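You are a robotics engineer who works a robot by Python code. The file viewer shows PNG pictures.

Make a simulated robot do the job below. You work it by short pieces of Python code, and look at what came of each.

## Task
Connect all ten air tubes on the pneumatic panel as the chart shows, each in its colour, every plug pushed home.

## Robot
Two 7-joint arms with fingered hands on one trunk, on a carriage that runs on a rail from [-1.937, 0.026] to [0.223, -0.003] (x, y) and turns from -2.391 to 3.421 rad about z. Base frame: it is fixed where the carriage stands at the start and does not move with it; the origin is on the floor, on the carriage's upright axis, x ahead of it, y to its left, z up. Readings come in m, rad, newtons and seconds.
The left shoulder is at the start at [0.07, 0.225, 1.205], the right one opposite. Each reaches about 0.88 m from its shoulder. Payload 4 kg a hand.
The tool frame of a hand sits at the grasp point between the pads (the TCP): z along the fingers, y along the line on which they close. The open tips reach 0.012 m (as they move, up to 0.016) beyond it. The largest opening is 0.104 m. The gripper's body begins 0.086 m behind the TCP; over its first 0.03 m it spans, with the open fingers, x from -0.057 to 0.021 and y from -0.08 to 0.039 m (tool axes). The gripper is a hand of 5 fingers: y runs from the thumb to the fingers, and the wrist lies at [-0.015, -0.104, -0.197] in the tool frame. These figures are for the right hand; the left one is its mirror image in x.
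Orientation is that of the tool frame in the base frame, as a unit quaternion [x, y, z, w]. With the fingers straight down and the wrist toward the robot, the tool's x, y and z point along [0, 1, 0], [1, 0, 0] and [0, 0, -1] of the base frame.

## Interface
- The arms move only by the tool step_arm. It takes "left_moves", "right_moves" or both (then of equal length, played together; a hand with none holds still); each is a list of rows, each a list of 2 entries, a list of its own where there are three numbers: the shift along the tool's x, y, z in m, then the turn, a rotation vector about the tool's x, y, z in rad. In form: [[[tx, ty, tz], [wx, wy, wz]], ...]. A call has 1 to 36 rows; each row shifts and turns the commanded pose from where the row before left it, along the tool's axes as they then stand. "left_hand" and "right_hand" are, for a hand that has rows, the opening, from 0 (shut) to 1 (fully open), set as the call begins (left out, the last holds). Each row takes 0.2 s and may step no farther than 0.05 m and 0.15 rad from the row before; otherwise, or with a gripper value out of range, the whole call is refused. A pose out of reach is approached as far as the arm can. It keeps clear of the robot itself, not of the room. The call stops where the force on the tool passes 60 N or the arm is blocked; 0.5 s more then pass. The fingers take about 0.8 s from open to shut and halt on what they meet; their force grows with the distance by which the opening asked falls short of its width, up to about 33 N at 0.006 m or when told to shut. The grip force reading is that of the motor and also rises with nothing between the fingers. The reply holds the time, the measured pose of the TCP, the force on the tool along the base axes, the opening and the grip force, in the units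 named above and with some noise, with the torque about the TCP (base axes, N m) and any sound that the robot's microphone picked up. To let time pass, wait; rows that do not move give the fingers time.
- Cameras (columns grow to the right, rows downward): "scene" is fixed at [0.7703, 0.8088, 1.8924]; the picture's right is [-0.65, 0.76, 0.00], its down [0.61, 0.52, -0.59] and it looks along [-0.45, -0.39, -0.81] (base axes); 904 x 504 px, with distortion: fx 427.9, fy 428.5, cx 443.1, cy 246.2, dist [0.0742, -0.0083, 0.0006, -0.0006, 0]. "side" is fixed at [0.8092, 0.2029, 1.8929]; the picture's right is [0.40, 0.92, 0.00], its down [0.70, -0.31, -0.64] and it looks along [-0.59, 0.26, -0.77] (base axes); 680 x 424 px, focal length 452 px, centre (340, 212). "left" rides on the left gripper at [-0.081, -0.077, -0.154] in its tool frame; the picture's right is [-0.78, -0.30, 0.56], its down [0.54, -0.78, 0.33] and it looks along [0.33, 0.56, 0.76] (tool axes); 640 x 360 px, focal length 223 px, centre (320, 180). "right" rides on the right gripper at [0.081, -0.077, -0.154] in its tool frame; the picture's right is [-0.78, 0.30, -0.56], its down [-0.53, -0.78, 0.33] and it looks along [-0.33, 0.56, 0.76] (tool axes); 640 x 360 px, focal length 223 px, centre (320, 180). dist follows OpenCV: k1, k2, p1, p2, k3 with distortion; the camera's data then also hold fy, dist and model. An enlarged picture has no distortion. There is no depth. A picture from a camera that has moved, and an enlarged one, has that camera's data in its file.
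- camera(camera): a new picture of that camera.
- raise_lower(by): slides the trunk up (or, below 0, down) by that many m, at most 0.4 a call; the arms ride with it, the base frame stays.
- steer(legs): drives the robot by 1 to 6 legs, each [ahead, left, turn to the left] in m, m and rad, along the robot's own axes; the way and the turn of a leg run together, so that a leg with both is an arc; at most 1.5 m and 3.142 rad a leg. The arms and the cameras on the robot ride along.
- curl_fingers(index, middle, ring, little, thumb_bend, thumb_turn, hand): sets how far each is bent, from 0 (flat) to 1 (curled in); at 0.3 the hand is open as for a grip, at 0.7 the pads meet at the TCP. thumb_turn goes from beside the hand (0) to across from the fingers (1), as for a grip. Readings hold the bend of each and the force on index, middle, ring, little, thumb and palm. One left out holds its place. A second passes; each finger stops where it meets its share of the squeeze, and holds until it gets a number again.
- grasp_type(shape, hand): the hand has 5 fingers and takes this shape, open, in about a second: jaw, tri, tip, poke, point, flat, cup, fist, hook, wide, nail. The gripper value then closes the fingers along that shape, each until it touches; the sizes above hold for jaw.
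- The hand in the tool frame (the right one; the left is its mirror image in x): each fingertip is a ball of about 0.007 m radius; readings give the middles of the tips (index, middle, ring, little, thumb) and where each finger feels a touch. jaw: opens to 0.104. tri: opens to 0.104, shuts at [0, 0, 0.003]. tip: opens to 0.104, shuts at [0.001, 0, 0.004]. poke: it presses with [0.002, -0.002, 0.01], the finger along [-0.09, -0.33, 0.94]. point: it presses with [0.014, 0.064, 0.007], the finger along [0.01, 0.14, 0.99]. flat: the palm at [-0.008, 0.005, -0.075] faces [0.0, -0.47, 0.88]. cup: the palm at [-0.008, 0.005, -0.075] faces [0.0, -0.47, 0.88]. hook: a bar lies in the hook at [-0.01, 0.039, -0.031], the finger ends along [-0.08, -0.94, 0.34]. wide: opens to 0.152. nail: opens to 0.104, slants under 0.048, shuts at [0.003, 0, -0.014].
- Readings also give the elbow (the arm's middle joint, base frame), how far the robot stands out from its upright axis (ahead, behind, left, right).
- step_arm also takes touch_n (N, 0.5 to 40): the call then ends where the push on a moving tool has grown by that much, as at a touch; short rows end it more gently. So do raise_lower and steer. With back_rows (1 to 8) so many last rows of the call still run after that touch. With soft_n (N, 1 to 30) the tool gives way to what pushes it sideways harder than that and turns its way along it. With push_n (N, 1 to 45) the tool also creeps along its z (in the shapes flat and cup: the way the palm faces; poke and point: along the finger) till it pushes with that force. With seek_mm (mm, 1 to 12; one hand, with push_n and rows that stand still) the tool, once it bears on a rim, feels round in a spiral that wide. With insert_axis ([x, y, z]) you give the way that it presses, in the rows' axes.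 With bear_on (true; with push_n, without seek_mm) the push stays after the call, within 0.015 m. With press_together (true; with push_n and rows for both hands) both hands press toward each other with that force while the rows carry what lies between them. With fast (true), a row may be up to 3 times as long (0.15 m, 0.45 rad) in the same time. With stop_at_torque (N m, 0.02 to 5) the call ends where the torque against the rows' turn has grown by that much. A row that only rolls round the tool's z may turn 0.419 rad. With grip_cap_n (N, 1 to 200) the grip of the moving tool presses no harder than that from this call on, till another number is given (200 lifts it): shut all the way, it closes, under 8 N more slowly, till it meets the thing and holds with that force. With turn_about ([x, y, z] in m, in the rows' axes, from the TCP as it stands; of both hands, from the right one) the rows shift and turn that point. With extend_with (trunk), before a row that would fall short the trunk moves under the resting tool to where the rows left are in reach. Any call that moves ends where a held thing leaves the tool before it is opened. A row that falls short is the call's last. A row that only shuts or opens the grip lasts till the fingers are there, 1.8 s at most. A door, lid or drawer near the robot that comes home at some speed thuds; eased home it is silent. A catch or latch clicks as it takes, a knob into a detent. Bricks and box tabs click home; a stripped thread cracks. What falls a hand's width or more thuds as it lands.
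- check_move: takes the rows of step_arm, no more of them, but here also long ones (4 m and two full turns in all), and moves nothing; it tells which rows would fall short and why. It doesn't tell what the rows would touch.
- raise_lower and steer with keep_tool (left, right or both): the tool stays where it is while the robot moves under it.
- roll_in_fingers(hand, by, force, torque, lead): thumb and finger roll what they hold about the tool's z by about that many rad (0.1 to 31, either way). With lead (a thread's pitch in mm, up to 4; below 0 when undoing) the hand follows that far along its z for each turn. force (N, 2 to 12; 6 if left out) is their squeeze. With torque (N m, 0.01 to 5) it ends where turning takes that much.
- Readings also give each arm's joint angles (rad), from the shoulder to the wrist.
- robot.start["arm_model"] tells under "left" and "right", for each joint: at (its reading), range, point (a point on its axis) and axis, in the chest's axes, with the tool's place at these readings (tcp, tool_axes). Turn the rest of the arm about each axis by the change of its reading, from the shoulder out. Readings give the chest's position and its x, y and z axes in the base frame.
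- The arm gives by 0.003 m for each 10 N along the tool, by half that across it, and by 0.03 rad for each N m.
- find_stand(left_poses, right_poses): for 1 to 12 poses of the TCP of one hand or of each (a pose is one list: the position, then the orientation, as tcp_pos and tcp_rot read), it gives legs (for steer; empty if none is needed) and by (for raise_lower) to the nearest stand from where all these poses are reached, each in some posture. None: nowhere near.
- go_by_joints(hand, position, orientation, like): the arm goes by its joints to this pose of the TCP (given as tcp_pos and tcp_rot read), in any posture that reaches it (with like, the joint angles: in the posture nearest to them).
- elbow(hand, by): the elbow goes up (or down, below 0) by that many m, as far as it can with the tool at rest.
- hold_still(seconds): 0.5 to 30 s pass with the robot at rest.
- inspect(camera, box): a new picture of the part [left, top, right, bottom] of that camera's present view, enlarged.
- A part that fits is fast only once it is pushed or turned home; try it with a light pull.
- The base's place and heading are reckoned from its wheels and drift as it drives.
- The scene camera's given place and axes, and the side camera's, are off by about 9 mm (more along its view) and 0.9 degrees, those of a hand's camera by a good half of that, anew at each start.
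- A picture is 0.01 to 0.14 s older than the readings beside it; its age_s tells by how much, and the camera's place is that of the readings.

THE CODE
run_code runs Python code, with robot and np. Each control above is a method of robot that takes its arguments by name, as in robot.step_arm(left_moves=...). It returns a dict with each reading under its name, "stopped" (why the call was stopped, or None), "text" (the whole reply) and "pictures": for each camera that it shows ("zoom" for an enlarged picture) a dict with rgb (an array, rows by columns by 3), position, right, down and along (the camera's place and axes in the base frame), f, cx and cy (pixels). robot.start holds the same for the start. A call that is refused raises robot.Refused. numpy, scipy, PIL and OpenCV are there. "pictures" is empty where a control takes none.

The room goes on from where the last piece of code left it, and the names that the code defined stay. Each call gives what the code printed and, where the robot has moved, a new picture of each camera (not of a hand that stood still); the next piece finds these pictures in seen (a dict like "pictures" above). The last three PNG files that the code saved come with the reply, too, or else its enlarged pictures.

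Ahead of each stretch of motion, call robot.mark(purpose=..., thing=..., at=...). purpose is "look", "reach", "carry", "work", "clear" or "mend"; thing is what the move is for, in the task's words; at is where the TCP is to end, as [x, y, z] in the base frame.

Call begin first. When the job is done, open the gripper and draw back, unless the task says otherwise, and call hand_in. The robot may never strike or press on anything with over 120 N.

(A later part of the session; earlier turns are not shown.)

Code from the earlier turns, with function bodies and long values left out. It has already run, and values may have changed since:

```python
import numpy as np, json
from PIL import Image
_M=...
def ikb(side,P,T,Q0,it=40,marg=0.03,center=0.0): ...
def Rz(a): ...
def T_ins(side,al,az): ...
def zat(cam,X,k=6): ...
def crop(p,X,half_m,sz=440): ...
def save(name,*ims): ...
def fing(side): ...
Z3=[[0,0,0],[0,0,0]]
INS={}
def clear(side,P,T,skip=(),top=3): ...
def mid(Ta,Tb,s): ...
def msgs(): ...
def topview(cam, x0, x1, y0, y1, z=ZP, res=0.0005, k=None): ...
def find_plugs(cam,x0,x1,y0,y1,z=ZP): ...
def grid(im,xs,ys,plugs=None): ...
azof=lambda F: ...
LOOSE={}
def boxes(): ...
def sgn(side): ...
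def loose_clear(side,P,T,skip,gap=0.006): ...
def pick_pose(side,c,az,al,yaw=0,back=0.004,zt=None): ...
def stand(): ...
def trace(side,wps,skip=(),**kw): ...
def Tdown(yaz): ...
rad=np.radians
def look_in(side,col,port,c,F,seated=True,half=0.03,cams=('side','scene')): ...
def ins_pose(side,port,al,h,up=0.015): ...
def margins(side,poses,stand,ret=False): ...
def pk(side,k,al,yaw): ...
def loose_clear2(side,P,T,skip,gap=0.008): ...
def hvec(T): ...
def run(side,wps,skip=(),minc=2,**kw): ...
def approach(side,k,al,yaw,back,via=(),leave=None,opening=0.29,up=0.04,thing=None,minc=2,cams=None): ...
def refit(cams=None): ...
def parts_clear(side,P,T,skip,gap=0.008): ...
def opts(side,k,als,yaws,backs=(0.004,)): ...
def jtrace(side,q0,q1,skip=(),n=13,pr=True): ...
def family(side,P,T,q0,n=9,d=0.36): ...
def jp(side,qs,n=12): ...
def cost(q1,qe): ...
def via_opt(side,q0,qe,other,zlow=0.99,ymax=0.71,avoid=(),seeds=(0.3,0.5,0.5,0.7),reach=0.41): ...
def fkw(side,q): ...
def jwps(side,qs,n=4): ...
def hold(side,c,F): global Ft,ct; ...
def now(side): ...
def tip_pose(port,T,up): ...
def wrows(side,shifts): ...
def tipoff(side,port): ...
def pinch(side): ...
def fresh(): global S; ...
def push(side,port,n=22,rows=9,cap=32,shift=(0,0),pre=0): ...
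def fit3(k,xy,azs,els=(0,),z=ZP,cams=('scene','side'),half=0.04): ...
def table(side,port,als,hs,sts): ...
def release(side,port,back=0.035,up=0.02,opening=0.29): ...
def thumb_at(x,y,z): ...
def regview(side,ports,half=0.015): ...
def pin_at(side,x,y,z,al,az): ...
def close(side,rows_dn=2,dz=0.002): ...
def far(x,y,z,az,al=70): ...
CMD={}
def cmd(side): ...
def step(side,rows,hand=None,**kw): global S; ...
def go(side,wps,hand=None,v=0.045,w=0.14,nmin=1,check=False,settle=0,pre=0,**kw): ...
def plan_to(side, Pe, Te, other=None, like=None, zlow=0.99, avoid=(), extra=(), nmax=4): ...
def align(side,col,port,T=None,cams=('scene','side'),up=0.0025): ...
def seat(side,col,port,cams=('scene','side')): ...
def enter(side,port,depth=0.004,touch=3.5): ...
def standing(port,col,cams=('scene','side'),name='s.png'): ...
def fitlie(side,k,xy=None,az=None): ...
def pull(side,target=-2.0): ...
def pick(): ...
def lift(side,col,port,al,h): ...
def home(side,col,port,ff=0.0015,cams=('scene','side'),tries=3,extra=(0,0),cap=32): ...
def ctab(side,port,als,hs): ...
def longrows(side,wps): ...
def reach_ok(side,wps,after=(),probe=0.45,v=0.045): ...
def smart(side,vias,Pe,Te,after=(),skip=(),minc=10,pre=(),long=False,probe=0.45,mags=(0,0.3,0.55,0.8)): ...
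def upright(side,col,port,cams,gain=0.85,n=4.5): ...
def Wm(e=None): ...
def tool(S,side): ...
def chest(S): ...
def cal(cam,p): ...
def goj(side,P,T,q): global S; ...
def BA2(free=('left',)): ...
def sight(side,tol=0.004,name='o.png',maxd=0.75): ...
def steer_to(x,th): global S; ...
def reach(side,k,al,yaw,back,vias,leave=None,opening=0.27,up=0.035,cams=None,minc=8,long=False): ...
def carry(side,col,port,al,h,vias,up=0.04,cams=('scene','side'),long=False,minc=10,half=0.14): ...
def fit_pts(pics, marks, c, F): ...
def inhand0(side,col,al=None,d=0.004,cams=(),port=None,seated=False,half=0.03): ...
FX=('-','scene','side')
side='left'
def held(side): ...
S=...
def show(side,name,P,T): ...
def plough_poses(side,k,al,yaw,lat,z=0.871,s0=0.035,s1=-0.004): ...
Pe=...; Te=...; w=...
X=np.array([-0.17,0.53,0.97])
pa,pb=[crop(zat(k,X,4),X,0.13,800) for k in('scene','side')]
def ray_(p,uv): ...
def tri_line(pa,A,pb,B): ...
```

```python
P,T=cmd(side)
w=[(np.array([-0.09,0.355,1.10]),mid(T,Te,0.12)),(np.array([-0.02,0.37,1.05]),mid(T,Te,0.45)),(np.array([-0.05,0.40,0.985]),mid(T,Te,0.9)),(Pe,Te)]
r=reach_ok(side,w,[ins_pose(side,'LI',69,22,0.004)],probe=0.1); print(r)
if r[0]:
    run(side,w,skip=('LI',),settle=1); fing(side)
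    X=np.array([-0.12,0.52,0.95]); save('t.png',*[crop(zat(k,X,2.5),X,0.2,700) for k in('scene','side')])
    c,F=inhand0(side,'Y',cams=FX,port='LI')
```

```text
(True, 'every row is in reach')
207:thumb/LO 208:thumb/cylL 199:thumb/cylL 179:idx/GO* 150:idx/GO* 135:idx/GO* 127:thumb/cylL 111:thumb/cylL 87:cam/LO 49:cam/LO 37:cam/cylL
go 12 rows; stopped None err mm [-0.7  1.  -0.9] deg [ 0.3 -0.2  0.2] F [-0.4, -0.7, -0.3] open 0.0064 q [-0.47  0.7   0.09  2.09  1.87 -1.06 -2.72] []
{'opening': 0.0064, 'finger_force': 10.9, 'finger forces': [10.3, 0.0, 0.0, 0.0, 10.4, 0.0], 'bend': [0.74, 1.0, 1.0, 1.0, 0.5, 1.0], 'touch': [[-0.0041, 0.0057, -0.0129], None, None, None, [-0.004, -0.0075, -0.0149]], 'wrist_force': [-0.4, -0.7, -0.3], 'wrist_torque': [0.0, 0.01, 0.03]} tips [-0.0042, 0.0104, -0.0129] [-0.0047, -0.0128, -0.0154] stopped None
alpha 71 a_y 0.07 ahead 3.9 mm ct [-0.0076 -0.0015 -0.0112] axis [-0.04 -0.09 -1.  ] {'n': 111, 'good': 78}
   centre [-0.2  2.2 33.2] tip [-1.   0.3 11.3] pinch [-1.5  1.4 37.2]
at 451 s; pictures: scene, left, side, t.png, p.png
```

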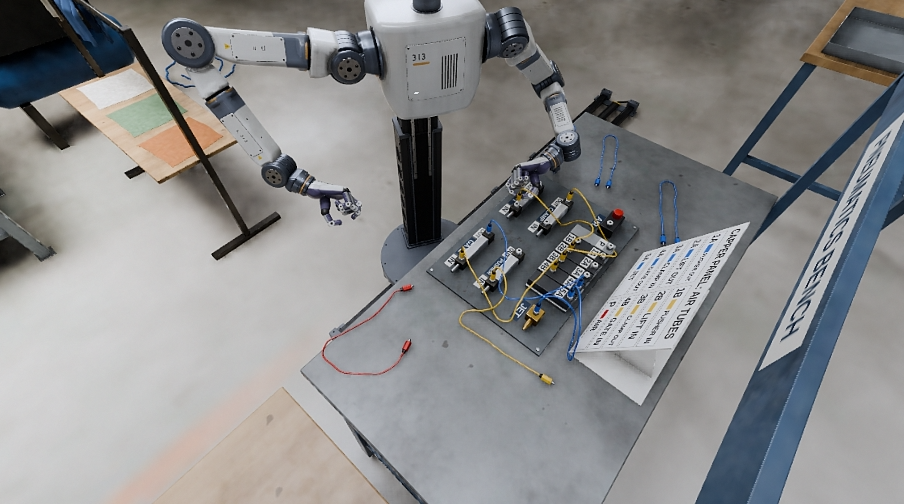

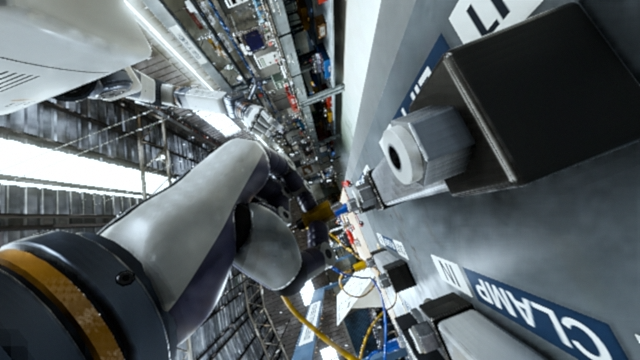

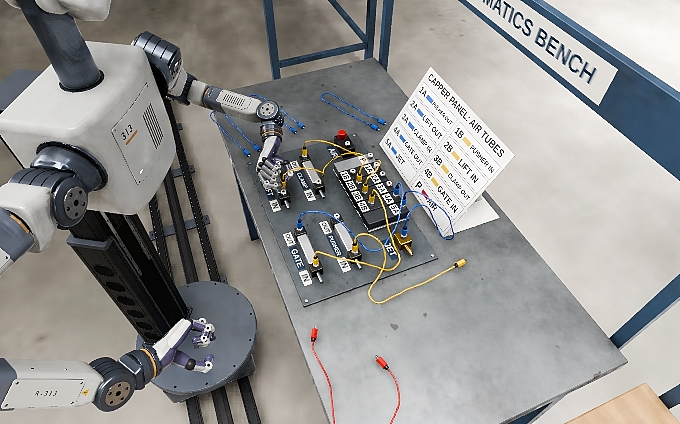

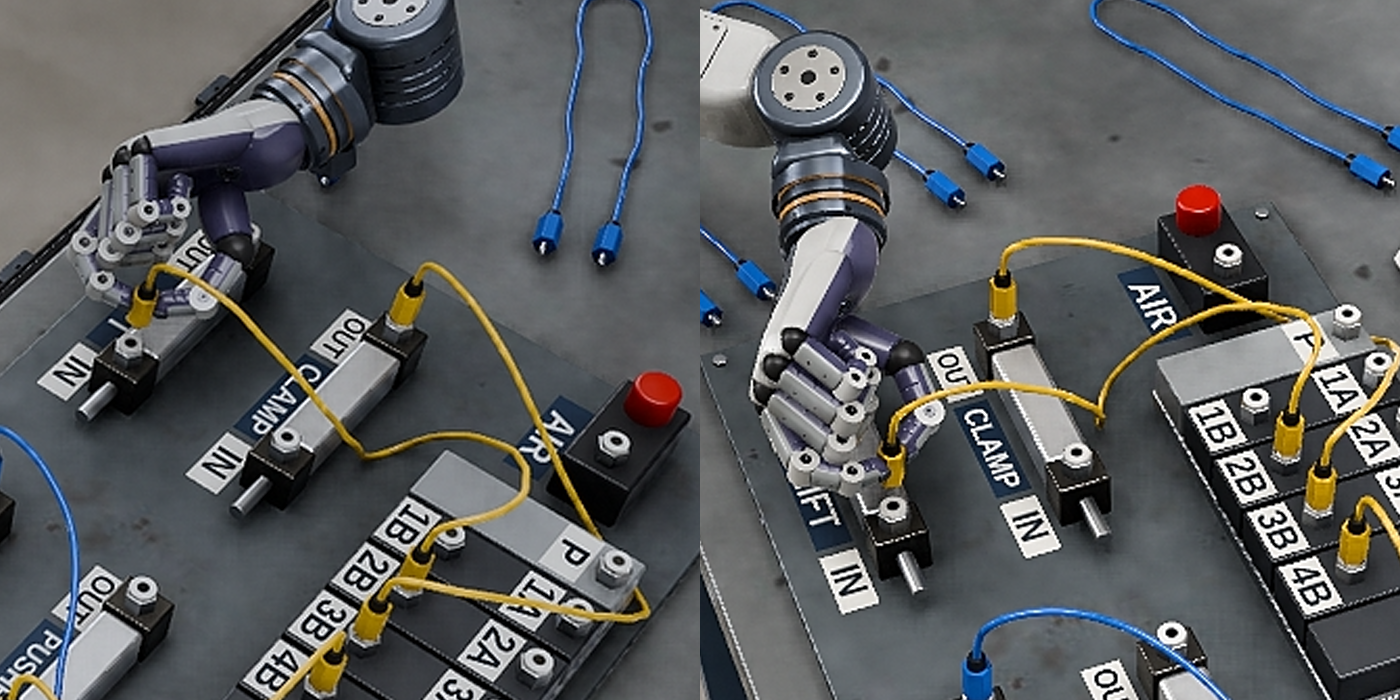

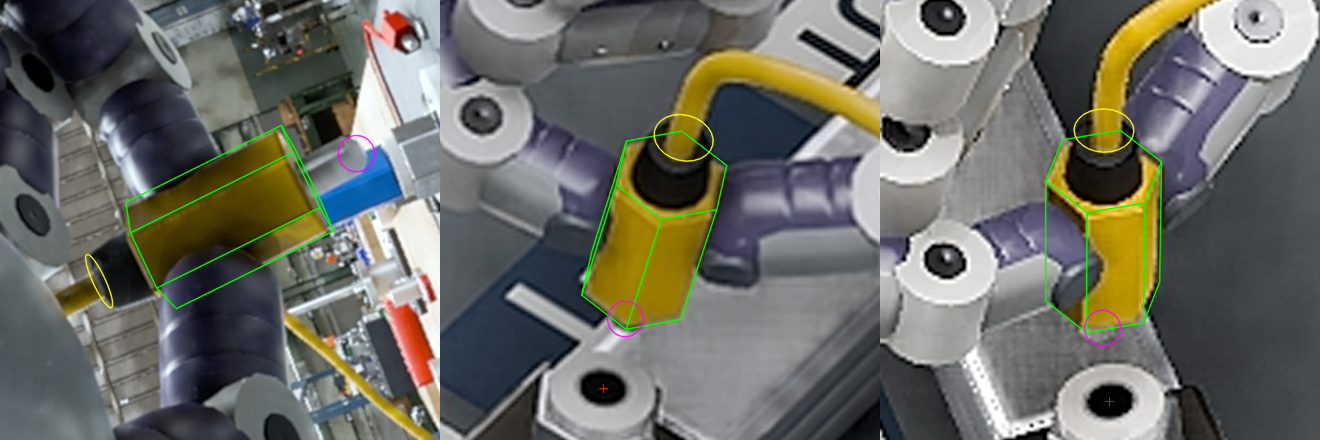

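```python
T=T_ins(side,rad(68.5),rad(22)); c,F=align(side,'Y','LI',T,cams=FX)
t=tipoff(side,'LI')
if np.hypot(*t[:2])<0.003 and t[2]>0: ok=seat(side,'Y','LI',cams=FX); fing(side); print(ok,S['left_joint angles'])
```

```text
go 3 rows; stopped None err mm [-1.2 -0.2  0.1] deg [-0.2  0.3  0.2] F [0.1, 0.6, -0.4] open 0.0064 q [-0.47  0.68  0.08  2.06  1.88 -1.07 -2.77] []
alpha 71 a_y 0.06 ahead 4.5 mm ct [-0.0078 -0.0016 -0.01  ] axis [-0.03 -0.08 -1.  ] {'n': 109, 'good': 83}
   centre [ 0.1  2.  23.9] tip [-0.6  0.3  2. ] pinch [-2.2  0.7 28.6]
enter touch tip [ 0.1 -0.6 -1.1] F [1.1, 0.1, 1.2] [16.0, 0.0, 0.1, 0.0, 15.7, 0.0]
alpha 71 a_y -0.02 ahead 4.9 mm ct [-0.0075 -0.0019 -0.0099] axis [-0.05  0.   -1.  ] {'n': 106, 'good': 72}
   centre [ 0.8  1.5 21.1] tip [-0.3  1.6 -0.9] pinch [-1.4 -0.1 26.2]
NOT IN
{'opening': 0.0064, 'finger_force': 17.4, 'finger forces': [16.0, 0.0, 0.1, 0.0, 15.7, 0.0], 'bend': [0.74, 1.0, 1.0, 1.0, 0.5, 1.0], 'touch': [[-0.0041, 0.0062, -0.013], None, None, None, [-0.0039, -0.0083, -0.014]], 'wrist_force': [1.1, 0.1, 1.2], 'wrist_torque': [0.0, -0.01, -0.02]} tips [-0.0042, 0.0104, -0.0129] [-0.0034, -0.0129, -0.0157] stopped stopped in row 5 (left hand): the force on the tool changed by as much as was asked; the commanded pose now lies on the row's line, as far along as the tool got
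False [-0.466, 0.672, 0.079, 2.051, 1.878, -1.075, -2.78]
at 453 s; pictures: scene, left, side, p.png
```

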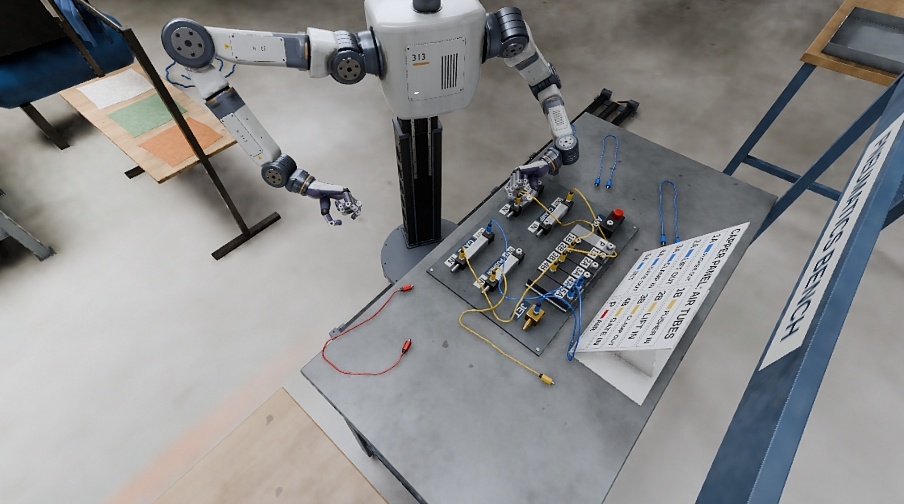

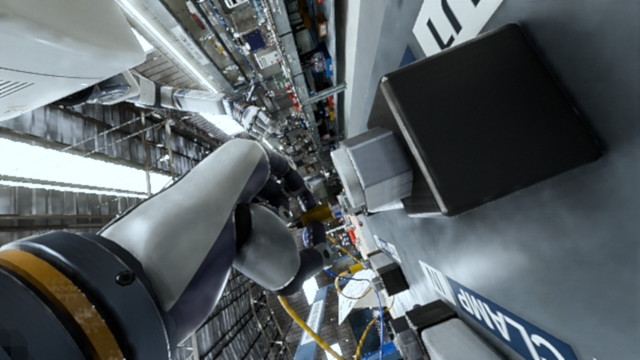

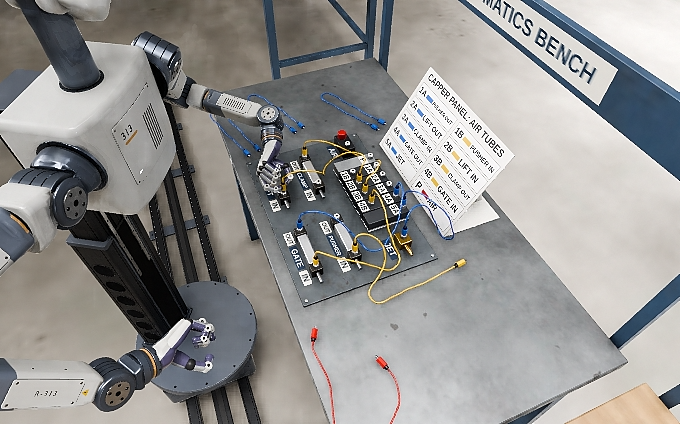

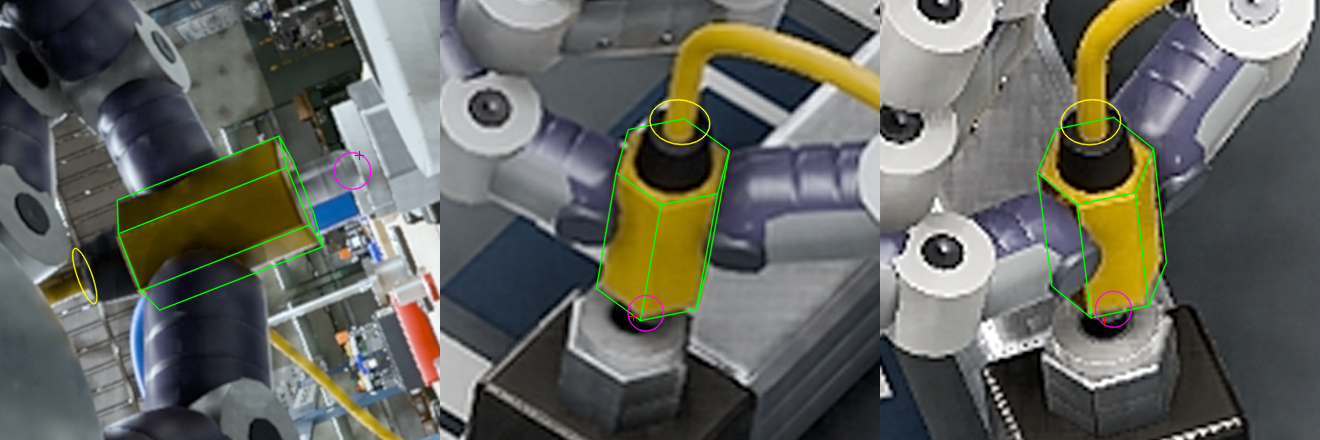

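```python
step(side,wrows(side,[[0.0002,-0.0013,0],[0,0,-0.0015],[0,0,-0.0015]])+[Z3],touch_n=5); print(S['stopped'] and 'touch',S['left_wrist_force'])
c,F=inhand0(side,'Y',cams=FX,port='LI'); t=tipoff(side,'LI')
```

```text
touch [0.7, 0.6, 1.9]
alpha 68 a_y 0.00 ahead 4.5 mm ct [-0.0069 -0.0015 -0.0107] axis [-0. -0. -1.] {'n': 107, 'good': 58}
   centre [ 2.1  0.6 18.9] tip [ 2.   0.6 -3.1] pinch [-0.1 -0.  23.4]
at 455 s; pictures: scene, side, p.png
```

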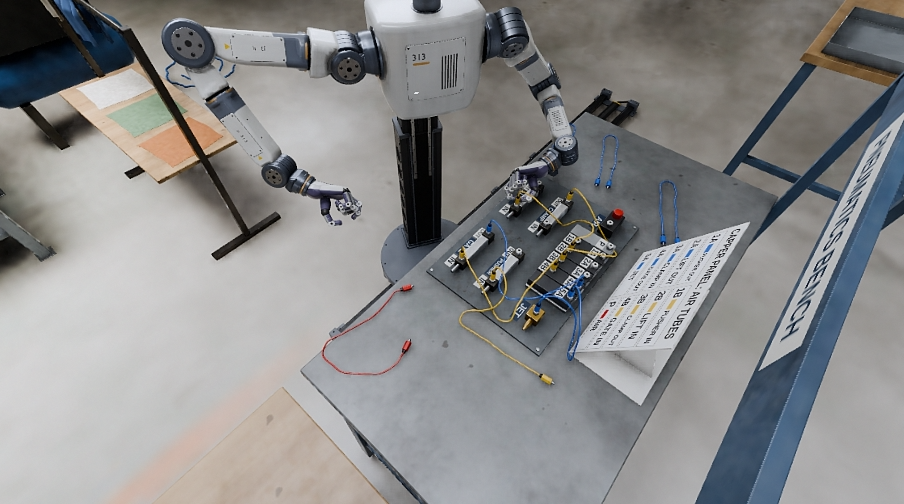

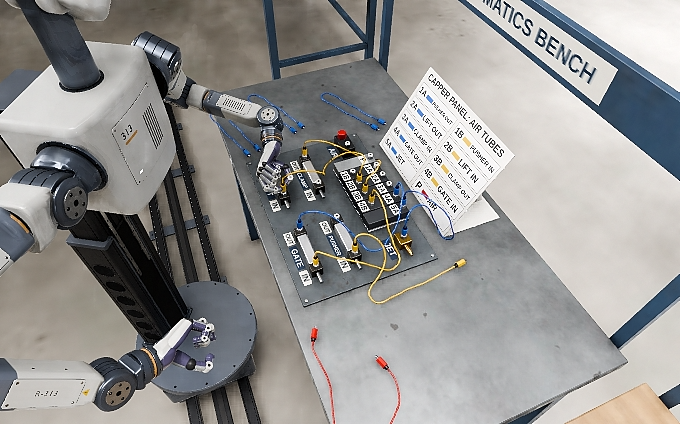

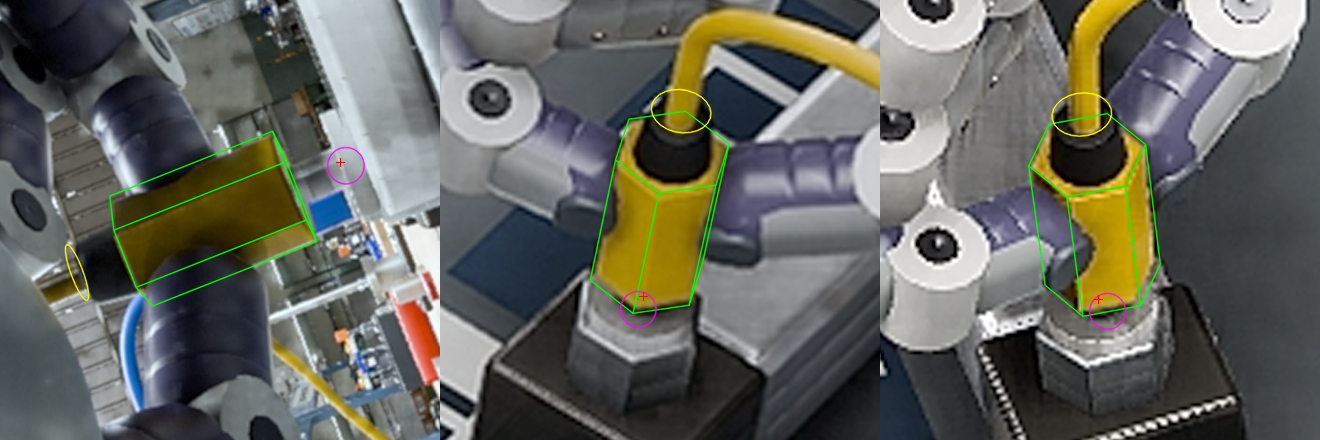

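```python
sn=home(side,'Y','LI',cams=FX,tries=2,ff=0.001,extra=(-0.0005,0)); fing(side)
if sn: pull(side); c,F=inhand0(side,'Y',cams=FX,port='LI',seated=True)
im,xs,ys=topview('scene',-0.55,0.65,0.25,0.92,z=0.87,res=0.001)
im2,xs,ys=topview('side',-0.55,0.65,0.25,0.92,z=0.87,res=0.001)
Image.fromarray(np.vstack([grid(im,xs,ys,LOOSE),grid(im2,xs,ys)])).save('t.png')
```

```text
push None [-1.3, -1.6, 20.8] [31.1, 0.1, 0.1, 0.1, 30.7, 0.0] 0.0062 pinch off [ 0.6  0.7 15.8] ['heard: snap']
alpha 71 a_y -0.04 ahead 3.0 mm ct [-0.0047 -0.0009 -0.0135] axis [-0.06  0.02 -1.  ] {'n': 99, 'good': 69}
   centre [ 1.4  0.  12.7] tip [ 0.2  0.5 -9.3] pinch [ 0.6  0.7 15.8]
{'opening': 0.0062, 'finger_force': 32.2, 'finger forces': [31.1, 0.1, 0.1, 0.1, 30.7, 0.0], 'bend': [0.75, 1.0, 1.0, 1.0, 0.5, 1.0], 'touch': [[-0.0031, 0.0062, -0.0139], None, None, None, [-0.0022, -0.0068, -0.0129]], 'wrist_force': [-1.3, -1.6, 20.8], 'wrist_torque': [-0.17, 0.2, -0.01]} tips [-0.0033, 0.0091, -0.0139] [-0.0007, -0.0127, -0.0164] stopped None
pull [-1.3 -1.6 20.8] [ 2.8 -2.1  1.6] [0.6, -1.0, 2.7] k 2215 pinch rose 0.6
alpha 70 a_y -0.04 ahead 3.6 mm ct [-0.0058 -0.0017 -0.0114] axis [-0.04  0.02 -1.  ] {'n': 109, 'good': 76}
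   centre [ 1.4 -0.1 12.7] tip [ 0.4  0.4 -9.3] pinch [ 0.3 -1.  16.3]
at 459 s; pictures: scene, left, side, p.png, t.png
```

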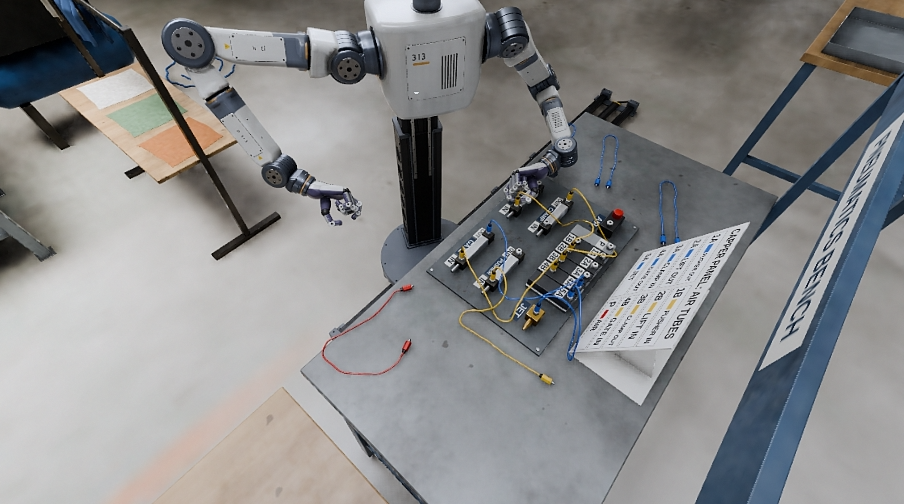

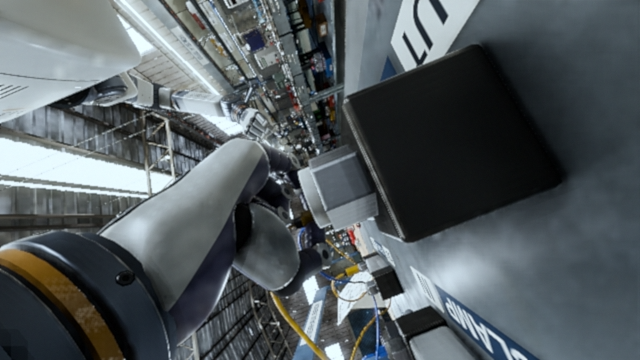

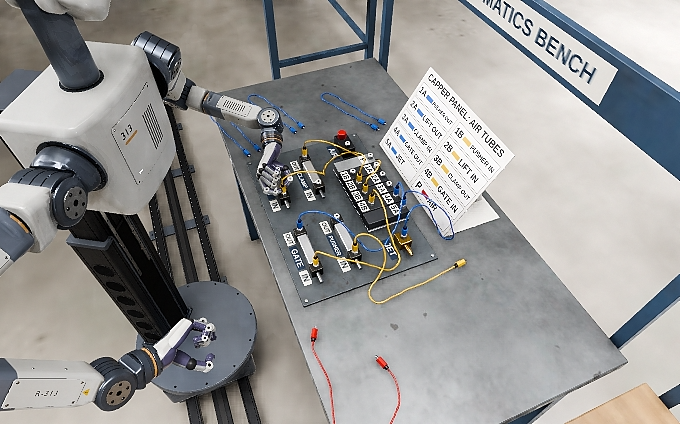

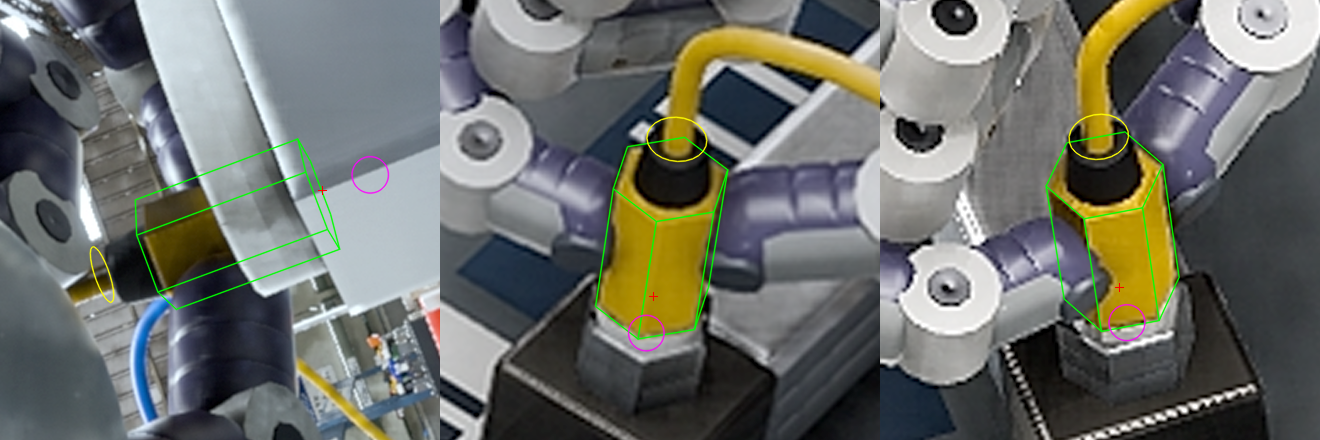

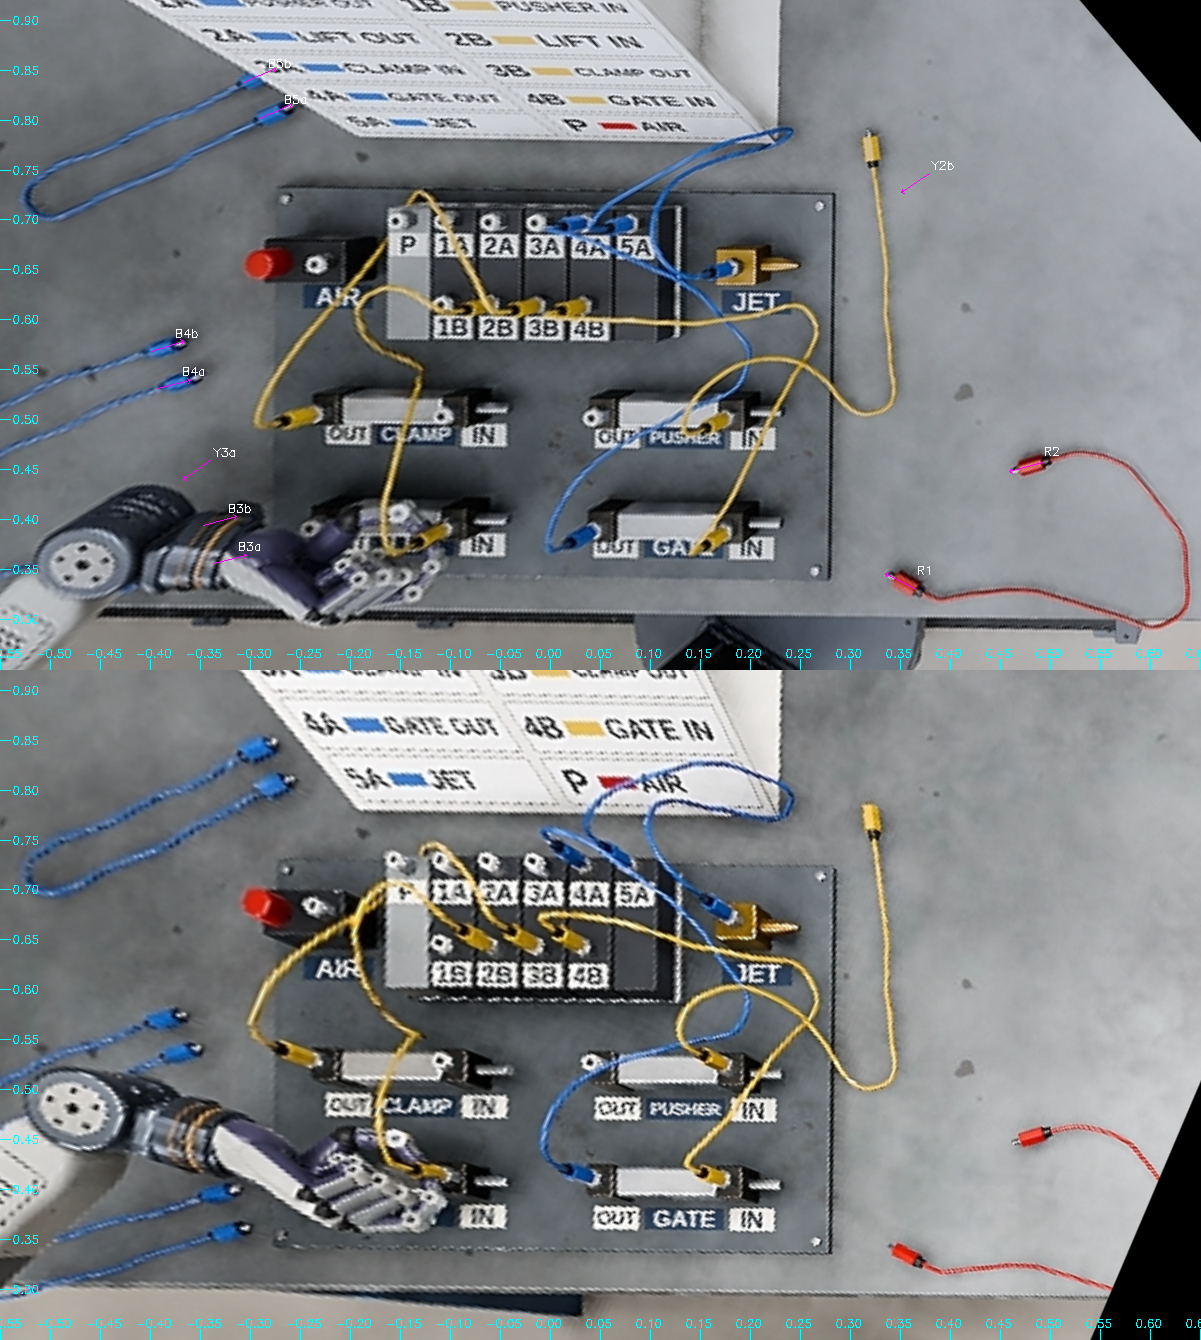

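```python
step(side,wrows(side,[[0,0,0.0015]])+[Z3]*3); print(S['left_wrist_force']); c,F=inhand0(side,'Y',cams=FX,port='LI',seated=True)
INS['LI']='Y'; LOOSE.pop('Y3a',None)
def with_ins(extra,fn):
    old=dict(INS); INS.update({k:'B' for k in extra})
    try: fn()
    finally: INS.clear(); INS.update(old)
def ctab2(side,port,als,hs=range(-30,200,10),thr=5):
    for al in als: print(side,port,al,' '.join('%d:%d'%(h,c[0]) for h in hs for c in clear(side,*ins_pose(side,port,al,h,0.016),skip=(port,),top=1) if c[0]>=thr))
for ex in ([],['A3','CI','A2','LO','A1','PO']):
    print(ex)
    for sd in ('left','right'): with_ins(ex,lambda: ctab2(sd,'B1',(55,62,68)))
print('P')
for sd in ('left','right'): with_ins(['A3','CI','A2','LO','A1','PO','B1'],lambda: ctab2(sd,'P',(55,62,68)))
for sd in ('left','right'): with_ins(['A3','CI','A2','LO','A1','PO','B1','P'],lambda: ctab2(sd,'AIR',(55,62,68)))
```

```text
[-0.3, -2.3, -2.7]
alpha 71 a_y -0.02 ahead 3.8 mm ct [-0.006  -0.0014 -0.0111] axis [-0.06 -0.   -1.  ] {'n': 106, 'good': 75}
   centre [ 1.4  0.2 12.6] tip [ 0.1  0.2 -9.3] pinch [-0.6 -0.7 16.6]
[]
left B1 55 -30:16 -20:18 -10:18 0:18 10:6 20:7 30:18 40:16 50:10 190:7
left B1 62 -30:6 -20:18 -10:18 0:12 30:16 40:16 50:10
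left B1 68 -20:16 -10:17 0:7 30:10 40:16 50:10
right B1 55 -30:9 -20:18 -10:18 0:13 30:18 40:17 50:13
right B1 62 -20:18 -10:18 0:12 30:18 40:18 50:13
right B1 68 -20:17 -10:17 0:7 30:16 40:12
['A3', 'CI', 'A2', 'LO', 'A1', 'PO']
left B1 55 -20:7 -10:15 0:18 10:6 20:7 30:18 40:16 50:10 190:7
left B1 62 -20:7 -10:16 0:12 30:16 40:16 50:10
left B1 68 -20:7 -10:17 0:7 30:10 40:16 50:10
right B1 55 -30:9 -20:10 -10:12 0:13 30:18 40:17 50:13
right B1 62 -20:10 -10:12 0:12 30:18 40:18 50:13
right B1 68 -20:10 -10:12 0:7 30:16 40:12
P
left P 55 0:8 10:18 20:18 30:18 40:16 50:10
left P 62 0:8 10:18 20:17 30:17 40:16 50:10
left P 68 0:9 10:17 20:17 30:17 40:16 50:10
right P 55 -30:18 -20:18 -10:18 0:18 10:18 20:18 50:13 60:7 170:6
right P 62 -30:17 -20:17 -10:17 0:17 10:17 20:17 50:12 60:8
right P 68 -30:17 -20:17 -10:15 0:12 10:17 20:17
left AIR 55 -30:5 -20:14 -10:18 0:18 10:15 20:11 30:7 130:5 140:9 170:13 180:8
left AIR 62 -20:14 -10:15 0:15 10:15 20:10 30:7 130:5 140:9 170:9
left AIR 68 -30:5 -20:9 -10:9 0:9 10:12 20:7 170:7
right AIR 55 -30:7 -20:11 -10:15 0:18 10:18 20:14 30:10 40:5 180:7 190:9
right AIR 62 -30:7 -20:10 -10:15 0:15 10:15 20:14 30:10 40:5
right AIR 68 -20:7 -10:12 0:9 10:9 20:9 30:8
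at 460 s; pictures: scene, side, p.png
```

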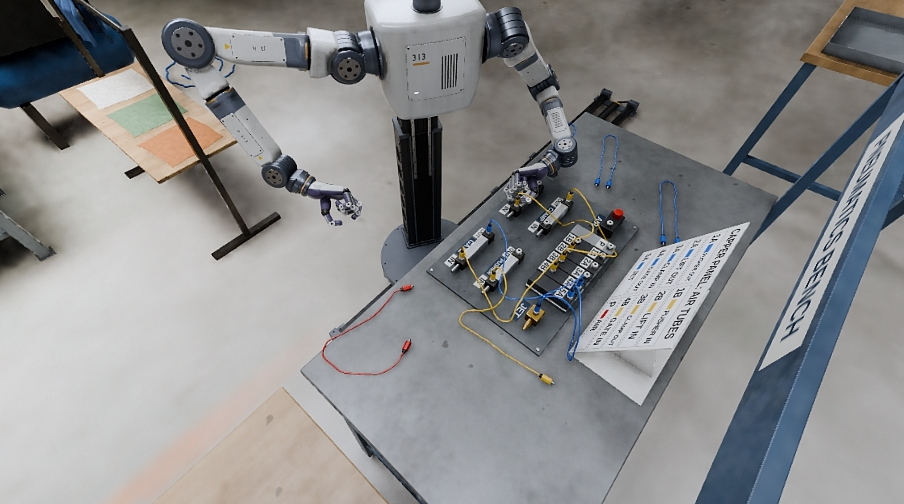

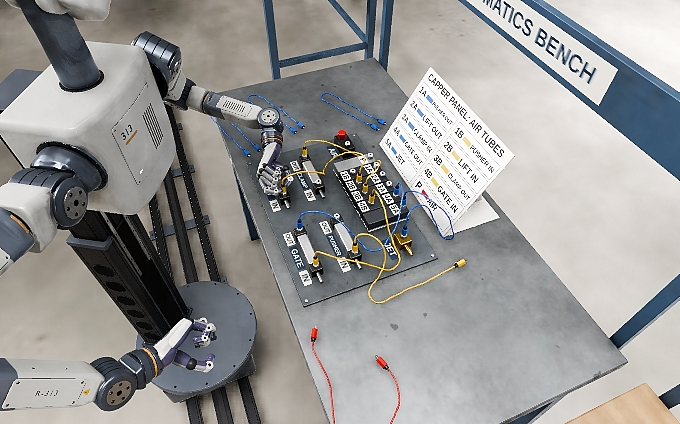

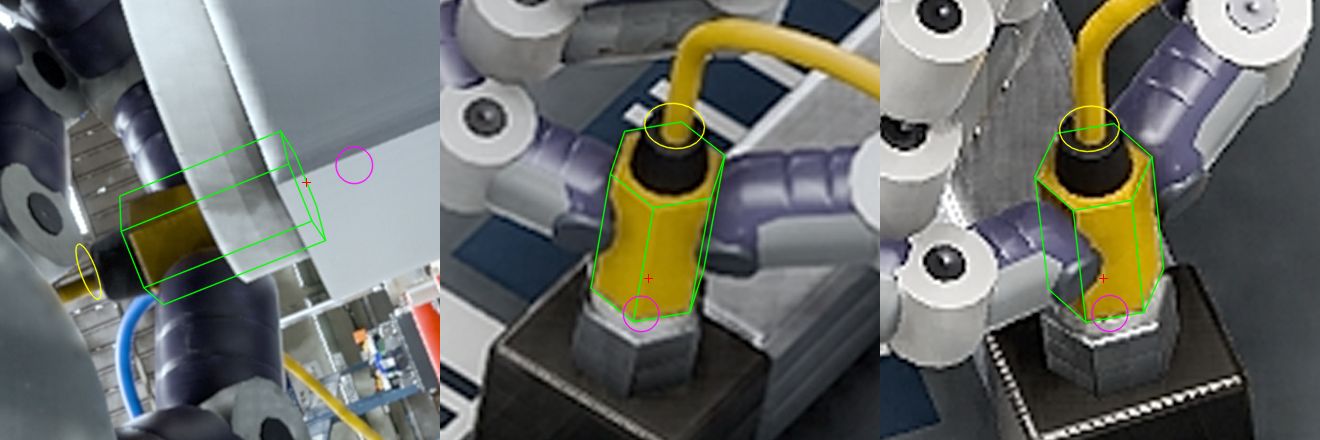

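```python
ims=fit3('Y2b',(0.324,0.772),[90,98]); save('p.png',*ims)
ps=[pk('right','Y2b',62,0),pk('right','Y2b',55,0),ins_pose('right','B1',66,35),ins_pose('right','B1',66,45)]
print([clear('right',*p,skip=('B1',),top=2) for p in ps])
for z in (1.25,1.32):
  for x in (-0.15,-0.05,0.05,0.12):
    print(z,x,[(h,np.round(margins('right',ps,(x,h,z)),1).tolist()) for h in (1.6,1.9,2.2,2.5)])
```

```text
Y2b [0.3201 0.7719 0.8674] az 96 el 5 {'n': 145, 'good': 126}
[[(1, 'thumb', 'table'), (2, 'idx', 'table')], [(-2, 'lit', 'table'), (-2, 'ring', 'table')], [(16, 'thumb', 'manifold'), (17, 'idx', 'manifold')], [(10, 'cam', 'cylL'), (16, 'thumb', 'B2*')]]
1.25 -0.15 [(1.6, [0.6, 0.7, 0.5, 0.6]), (1.9, [0.9, 0.9, 0.3, 0.5]), (2.2, [0.5, 0.3, 0.3, 0.4]), (2.5, [0.6, 0.3, 0.2, 0.2])]
1.25 -0.05 [(1.6, [0.7, 0.8, 0.4, 0.5]), (1.9, [0.7, 0.7, 0.3, 0.4]), (2.2, [0.6, 0.4, 0.1, 0.3]), (2.5, [0.5, 0.3, 0.1, 0.3])]
1.25 0.05 [(1.6, [0.7, 0.7, 0.2, 0.3]), (1.9, [0.6, 0.4, 0.3, 0.4]), (2.2, [0.5, 0.4, 0.2, 0.2]), (2.5, [0.5, 0.4, 0.1, 0.1])]
1.25 0.12 [(1.6, [0.6, 0.5, -1.0, -1.0]), (1.9, [0.5, 0.4, 0.3, 0.4]), (2.2, [0.5, 0.4, 0.2, 0.3]), (2.5, [0.5, 0.4, 0.1, 0.2])]
1.32 -0.15 [(1.6, [-1.0, 0.1, 0.6, 0.8]), (1.9, [0.7, 0.8, 0.5, 0.7]), (2.2, [0.6, 0.6, 0.4, 0.5]), (2.5, [0.6, 0.5, 0.5, 0.4])]
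1.32 -0.05 [(1.6, [0.4, 0.5, 0.4, 0.5]), (1.9, [0.9, 0.8, 0.4, 0.6]), (2.2, [0.6, 0.5, 0.3, 0.5]), (2.5, [0.5, 0.2, 0.3, 0.5])]
1.32 0.05 [(1.6, [0.4, 0.5, 0.1, 0.2]), (1.9, [0.7, 0.7, 0.4, 0.5]), (2.2, [0.7, 0.6, 0.2, 0.3]), (2.5, [0.5, 0.3, 0.2, 0.3])]
1.32 0.12 [(1.6, [0.1, 0.4, -1.0, -1.0]), (1.9, [0.7, 0.6, 0.3, 0.4]), (2.2, [0.6, 0.5, 0.3, 0.4]), (2.5, [0.5, 0.4, 0.2, 0.2])]
at 460 s; pictures: p.png
```

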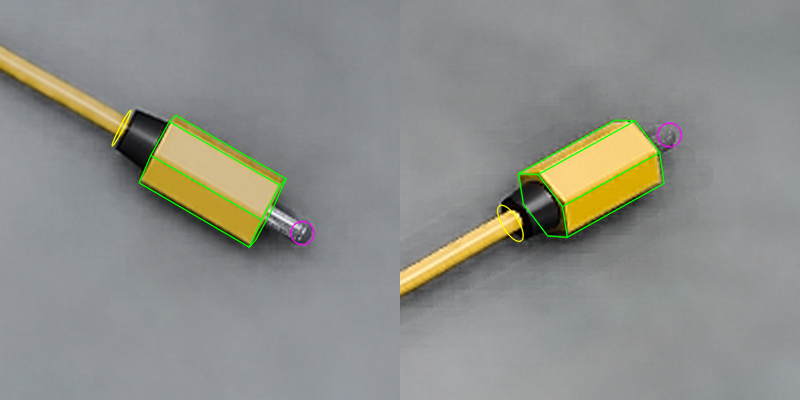

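```python
def sols_at(side,P,T,st,n=120,zmin=1.05):
    C=np.array([st[0],0,st[2]]); Rc=Rz(st[1]); m=_M[side]; rng=np.random.default_rng(1); Q0=rng.uniform(m['rg'][:,0],m['rg'][:,1],(n,7))*0.9
    Q,err,pts=ikb(side,Rc.T@(P-C),Rc.T@T,Q0,center=0.3,it=80); el=pts[:,3]@Rc.T+C
    mg=np.minimum(Q-m['rg'][:,0],m['rg'][:,1]-Q).min(1); ok=(err<0.002)&(el[:,2]>zmin)&(mg>0.1); out=[]
    for i in np.argsort(-mg):
        if ok[i] and all(np.abs(Q[i]-o[0]).max()>0.6 for o in out): out.append((Q[i],el[i],mg[i]))
    return out
st2=(-0.12,1.85,1.30)
for nm,p in (('pick',pk('right','Y2b',62,0)),('1B',ins_pose('right','B1',66,36))):
    print(nm)
    for q,e,mg in sols_at('right',*p,st2): print('   ',np.round(q,2),np.round(e,2),round(mg,2))
print(_M['right']['rg'].T, S['right_joint angles'])
```

```text
pick
    [ 0.57  0.66 -0.28  0.87 -0.02 -1.05  1.94] [0.23 0.34 1.08] 0.84
    [ 0.65  0.25  0.66  0.87 -0.7  -0.89  1.44] [0.11 0.36 1.05] 0.66
    [ 1.25  0.12  2.05  0.87  1.2   0.26 -1.99] [0.05 0.45 1.18] 0.51
    [ 0.91  0.08  1.3   0.87  1.96  0.62 -1.98] [0.05 0.4  1.1 ] 0.49
    [ 1.15  0.9  -1.83  0.87 -2.39  0.86 -0.63] [0.27 0.4  1.2 ] 0.47
    [ 0.86  0.89 -1.2   0.87 -2.67  0.97 -0.82] [0.27 0.37 1.16] 0.2
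1B
    [ 0.6   0.5  -1.13  1.69  2.65  1.53 -2.86] [0.17 0.34 1.05] 0.14
    [ 1.55  0.28 -2.46  1.69 -2.76  1.58 -1.91] [0.07 0.47 1.28] 0.1
[[-1.1519 -0.4014 -2.5656  0.0349 -2.8623 -2.0071 -3.002 ]
 [ 2.9671  2.5656  2.5656  2.5133  2.8623  2.0071  3.002 ]] [-0.009, 1.861, -1.007, 2.194, 0.618, 0.541, -0.869]
at 460 s; pictures: none, as the robot has not moved
```

```python
def follow(side,st,poses,q0,center=0.1):
    C=np.array([st[0],0,st[2]]); Rc=Rz(st[1]); m=_M[side]; q=np.array(q0,float); out=[]
    for P,T in poses:
        Q,err,pts=ikb(side,Rc.T@(P-C),Rc.T@T,q[None],center=center,it=60); q=Q[0]; out.append((q.copy(),pts[0,3]@Rc.T+C,np.minimum(q-m['rg'][:,0],m['rg'][:,1]-q).min(),err[0]))
    return out
for st_ in ((-0.10,1.9,1.30),(-0.10,1.9,1.36),(-0.05,1.9,1.36),(-0.05,1.9,1.40),(-0.10,2.05,1.38),(-0.15,2.05,1.38)):
    a=follow('right',st_,[pk('right','Y2b',62,0)],[0.57,0.66,-0.28,0.87,0,-1.05,1.94])[0]; b=follow('right',st_,[ins_pose('right','B1',66,36)],[0.6,0.5,-1.13,1.69,-0.49,-1.53,0.28])[0]
    print(st_,*[(np.round(x[0],2).tolist(),np.round(x[1],2).tolist(),round(x[2],2),round(x[3],3)) for x in (a,b)])
```

```text
(-0.1, 1.9, 1.3) ([0.47, 0.62, -0.07, 0.96, -0.13, -1.09, 1.89], [0.23, 0.34, 1.06], np.float64(0.91), np.float64(0.0)) ([0.43, 0.41, -0.88, 1.69, -0.64, -1.47, 0.14], [0.16, 0.31, 1.02], np.float64(0.54), np.float64(0.0))
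(-0.1, 1.9, 1.36) ([0.54, 0.56, -0.11, 0.7, -0.22, -0.9, 1.97], [0.21, 0.35, 1.12], np.float64(0.67), np.float64(0.0)) ([0.42, 0.39, -0.96, 1.52, -0.68, -1.39, 0.3], [0.15, 0.31, 1.07], np.float64(0.61), np.float64(0.0))
(-0.05, 1.9, 1.36) ([0.52, 0.49, -0.1, 0.79, -0.29, -0.99, 2.01], [0.23, 0.35, 1.11], np.float64(0.75), np.float64(0.0)) ([0.48, 0.26, -0.98, 1.4, -0.71, -1.41, 0.29], [0.16, 0.32, 1.07], np.float64(0.59), np.float64(0.0))
(-0.05, 1.9, 1.4) ([0.61, 0.45, -0.15, 0.53, -0.36, -0.83, 2.11], [0.22, 0.37, 1.16], np.float64(0.5), np.float64(0.0)) ([0.48, 0.24, -1.03, 1.27, -0.73, -1.36, 0.41], [0.15, 0.31, 1.11], np.float64(0.64), np.float64(0.0))
(-0.1, 2.05, 1.38) ([0.33, 0.66, 0.05, 0.75, -0.17, -0.87, 2.0], [0.2, 0.36, 1.13], np.float64(0.72), np.float64(0.0)) ([0.31, 0.52, -0.88, 1.58, -0.68, -1.43, 0.39], [0.16, 0.33, 1.1], np.float64(0.58), np.float64(0.0))
(-0.15, 2.05, 1.38) ([0.38, 0.73, 0.02, 0.59, -0.09, -0.74, 1.96], [0.17, 0.37, 1.15], np.float64(0.56), np.float64(0.0)) ([0.26, 0.66, -0.88, 1.66, -0.63, -1.41, 0.45], [0.15, 0.33, 1.11], np.float64(0.6), np.float64(0.0))
at 460 s; pictures: none, as the robot has not moved
```

```python
side='left'; P,T=tool(S,side); Tn=pk(side,'B3b',62,0)[1]
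w=[(P-hvec(T)*0.025+[0,0,0.018],T),(np.array([-0.15,0.39,1.02]),mid(T,Tn,0.1)),(np.array([-0.27,0.41,1.04]),mid(T,Tn,0.3))]
print(reach_ok(side,w,probe=0)); m=trace(side,w,('LI*',))
robot.mark(purpose='clear',thing='plug in port LIFT IN',at=w[-1][0].round(3).tolist())
if m>5:
    go(side,w,hand=0.27,pre=2)
    ims=standing('LI','Y')
    st2=(-0.10,2.05,1.39); Tp=pk('right','Y2b',62,0)[1]
    qh=follow('right',st2,[(np.array([0.33,0.60,1.11]),Tp)],[0.33,0.66,0.05,0.75,-0.17,-0.87,2.0])[0]; print(qh)
    robot.mark(purpose='reach',thing='yellow air tube plug',at=pk('right','Y2b',62,0)[0].round(3).tolist())
    S=robot.raise_lower(by=0.09); CMD.clear(); print(stand(),S['right_joint angles'])
    print(jtrace('right',np.array(S['right_joint angles']),qh[0]),fkw('right',qh[0])[0])
```

```text
(True, 'every row is in reach')
30:cam/plate 61:thumb/LO 88:thumb/LO 98:thumb/LO 103:thumb/LO 113:thumb/LO 124:thumb/LO 136:thumb/LO 141:thumb/LO
go 11 rows; stopped None err mm [1.  1.7 1.3] deg [-0. -0. -0.] F [0.2, -0.3, 0.9] open 0.029 q [-0.87  0.25  0.96  2.14  2.3  -1.35 -2.17] []
LI centre [ 1.5  0.5 12.7] [-0.07 -0.02 -1.  ] {'n': 123, 'good': 104}
(array([-0.3408,  0.6541,  0.7451,  2.0479,  0.1123, -1.656 ,  1.6742]), array([0.2944, 0.2009, 1.1386]), np.float64(0.35111679479823454), np.float64(2.7364854747358942e-14))
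(-0.0992, 1.006, 1.3863) [-0.007, 1.859, -1.007, 2.194, 0.616, 0.538, -0.867]
  path (0.36 0.12 1.07|276) (0.38 0.19 1.06|225) (0.43 0.24 1.07|225) (0.50 0.25 1.11|254) (0.58 0.20 1.13|295) (0.63 0.09 1.14|348) (0.63 -0.07 1.11|427)
(218, np.float64(0.60761179415285), np.float64(3.773040773090329)) [ 0.6339 -0.071   1.1063]
at 465 s; pictures: scene, right, left, side, s.png
```

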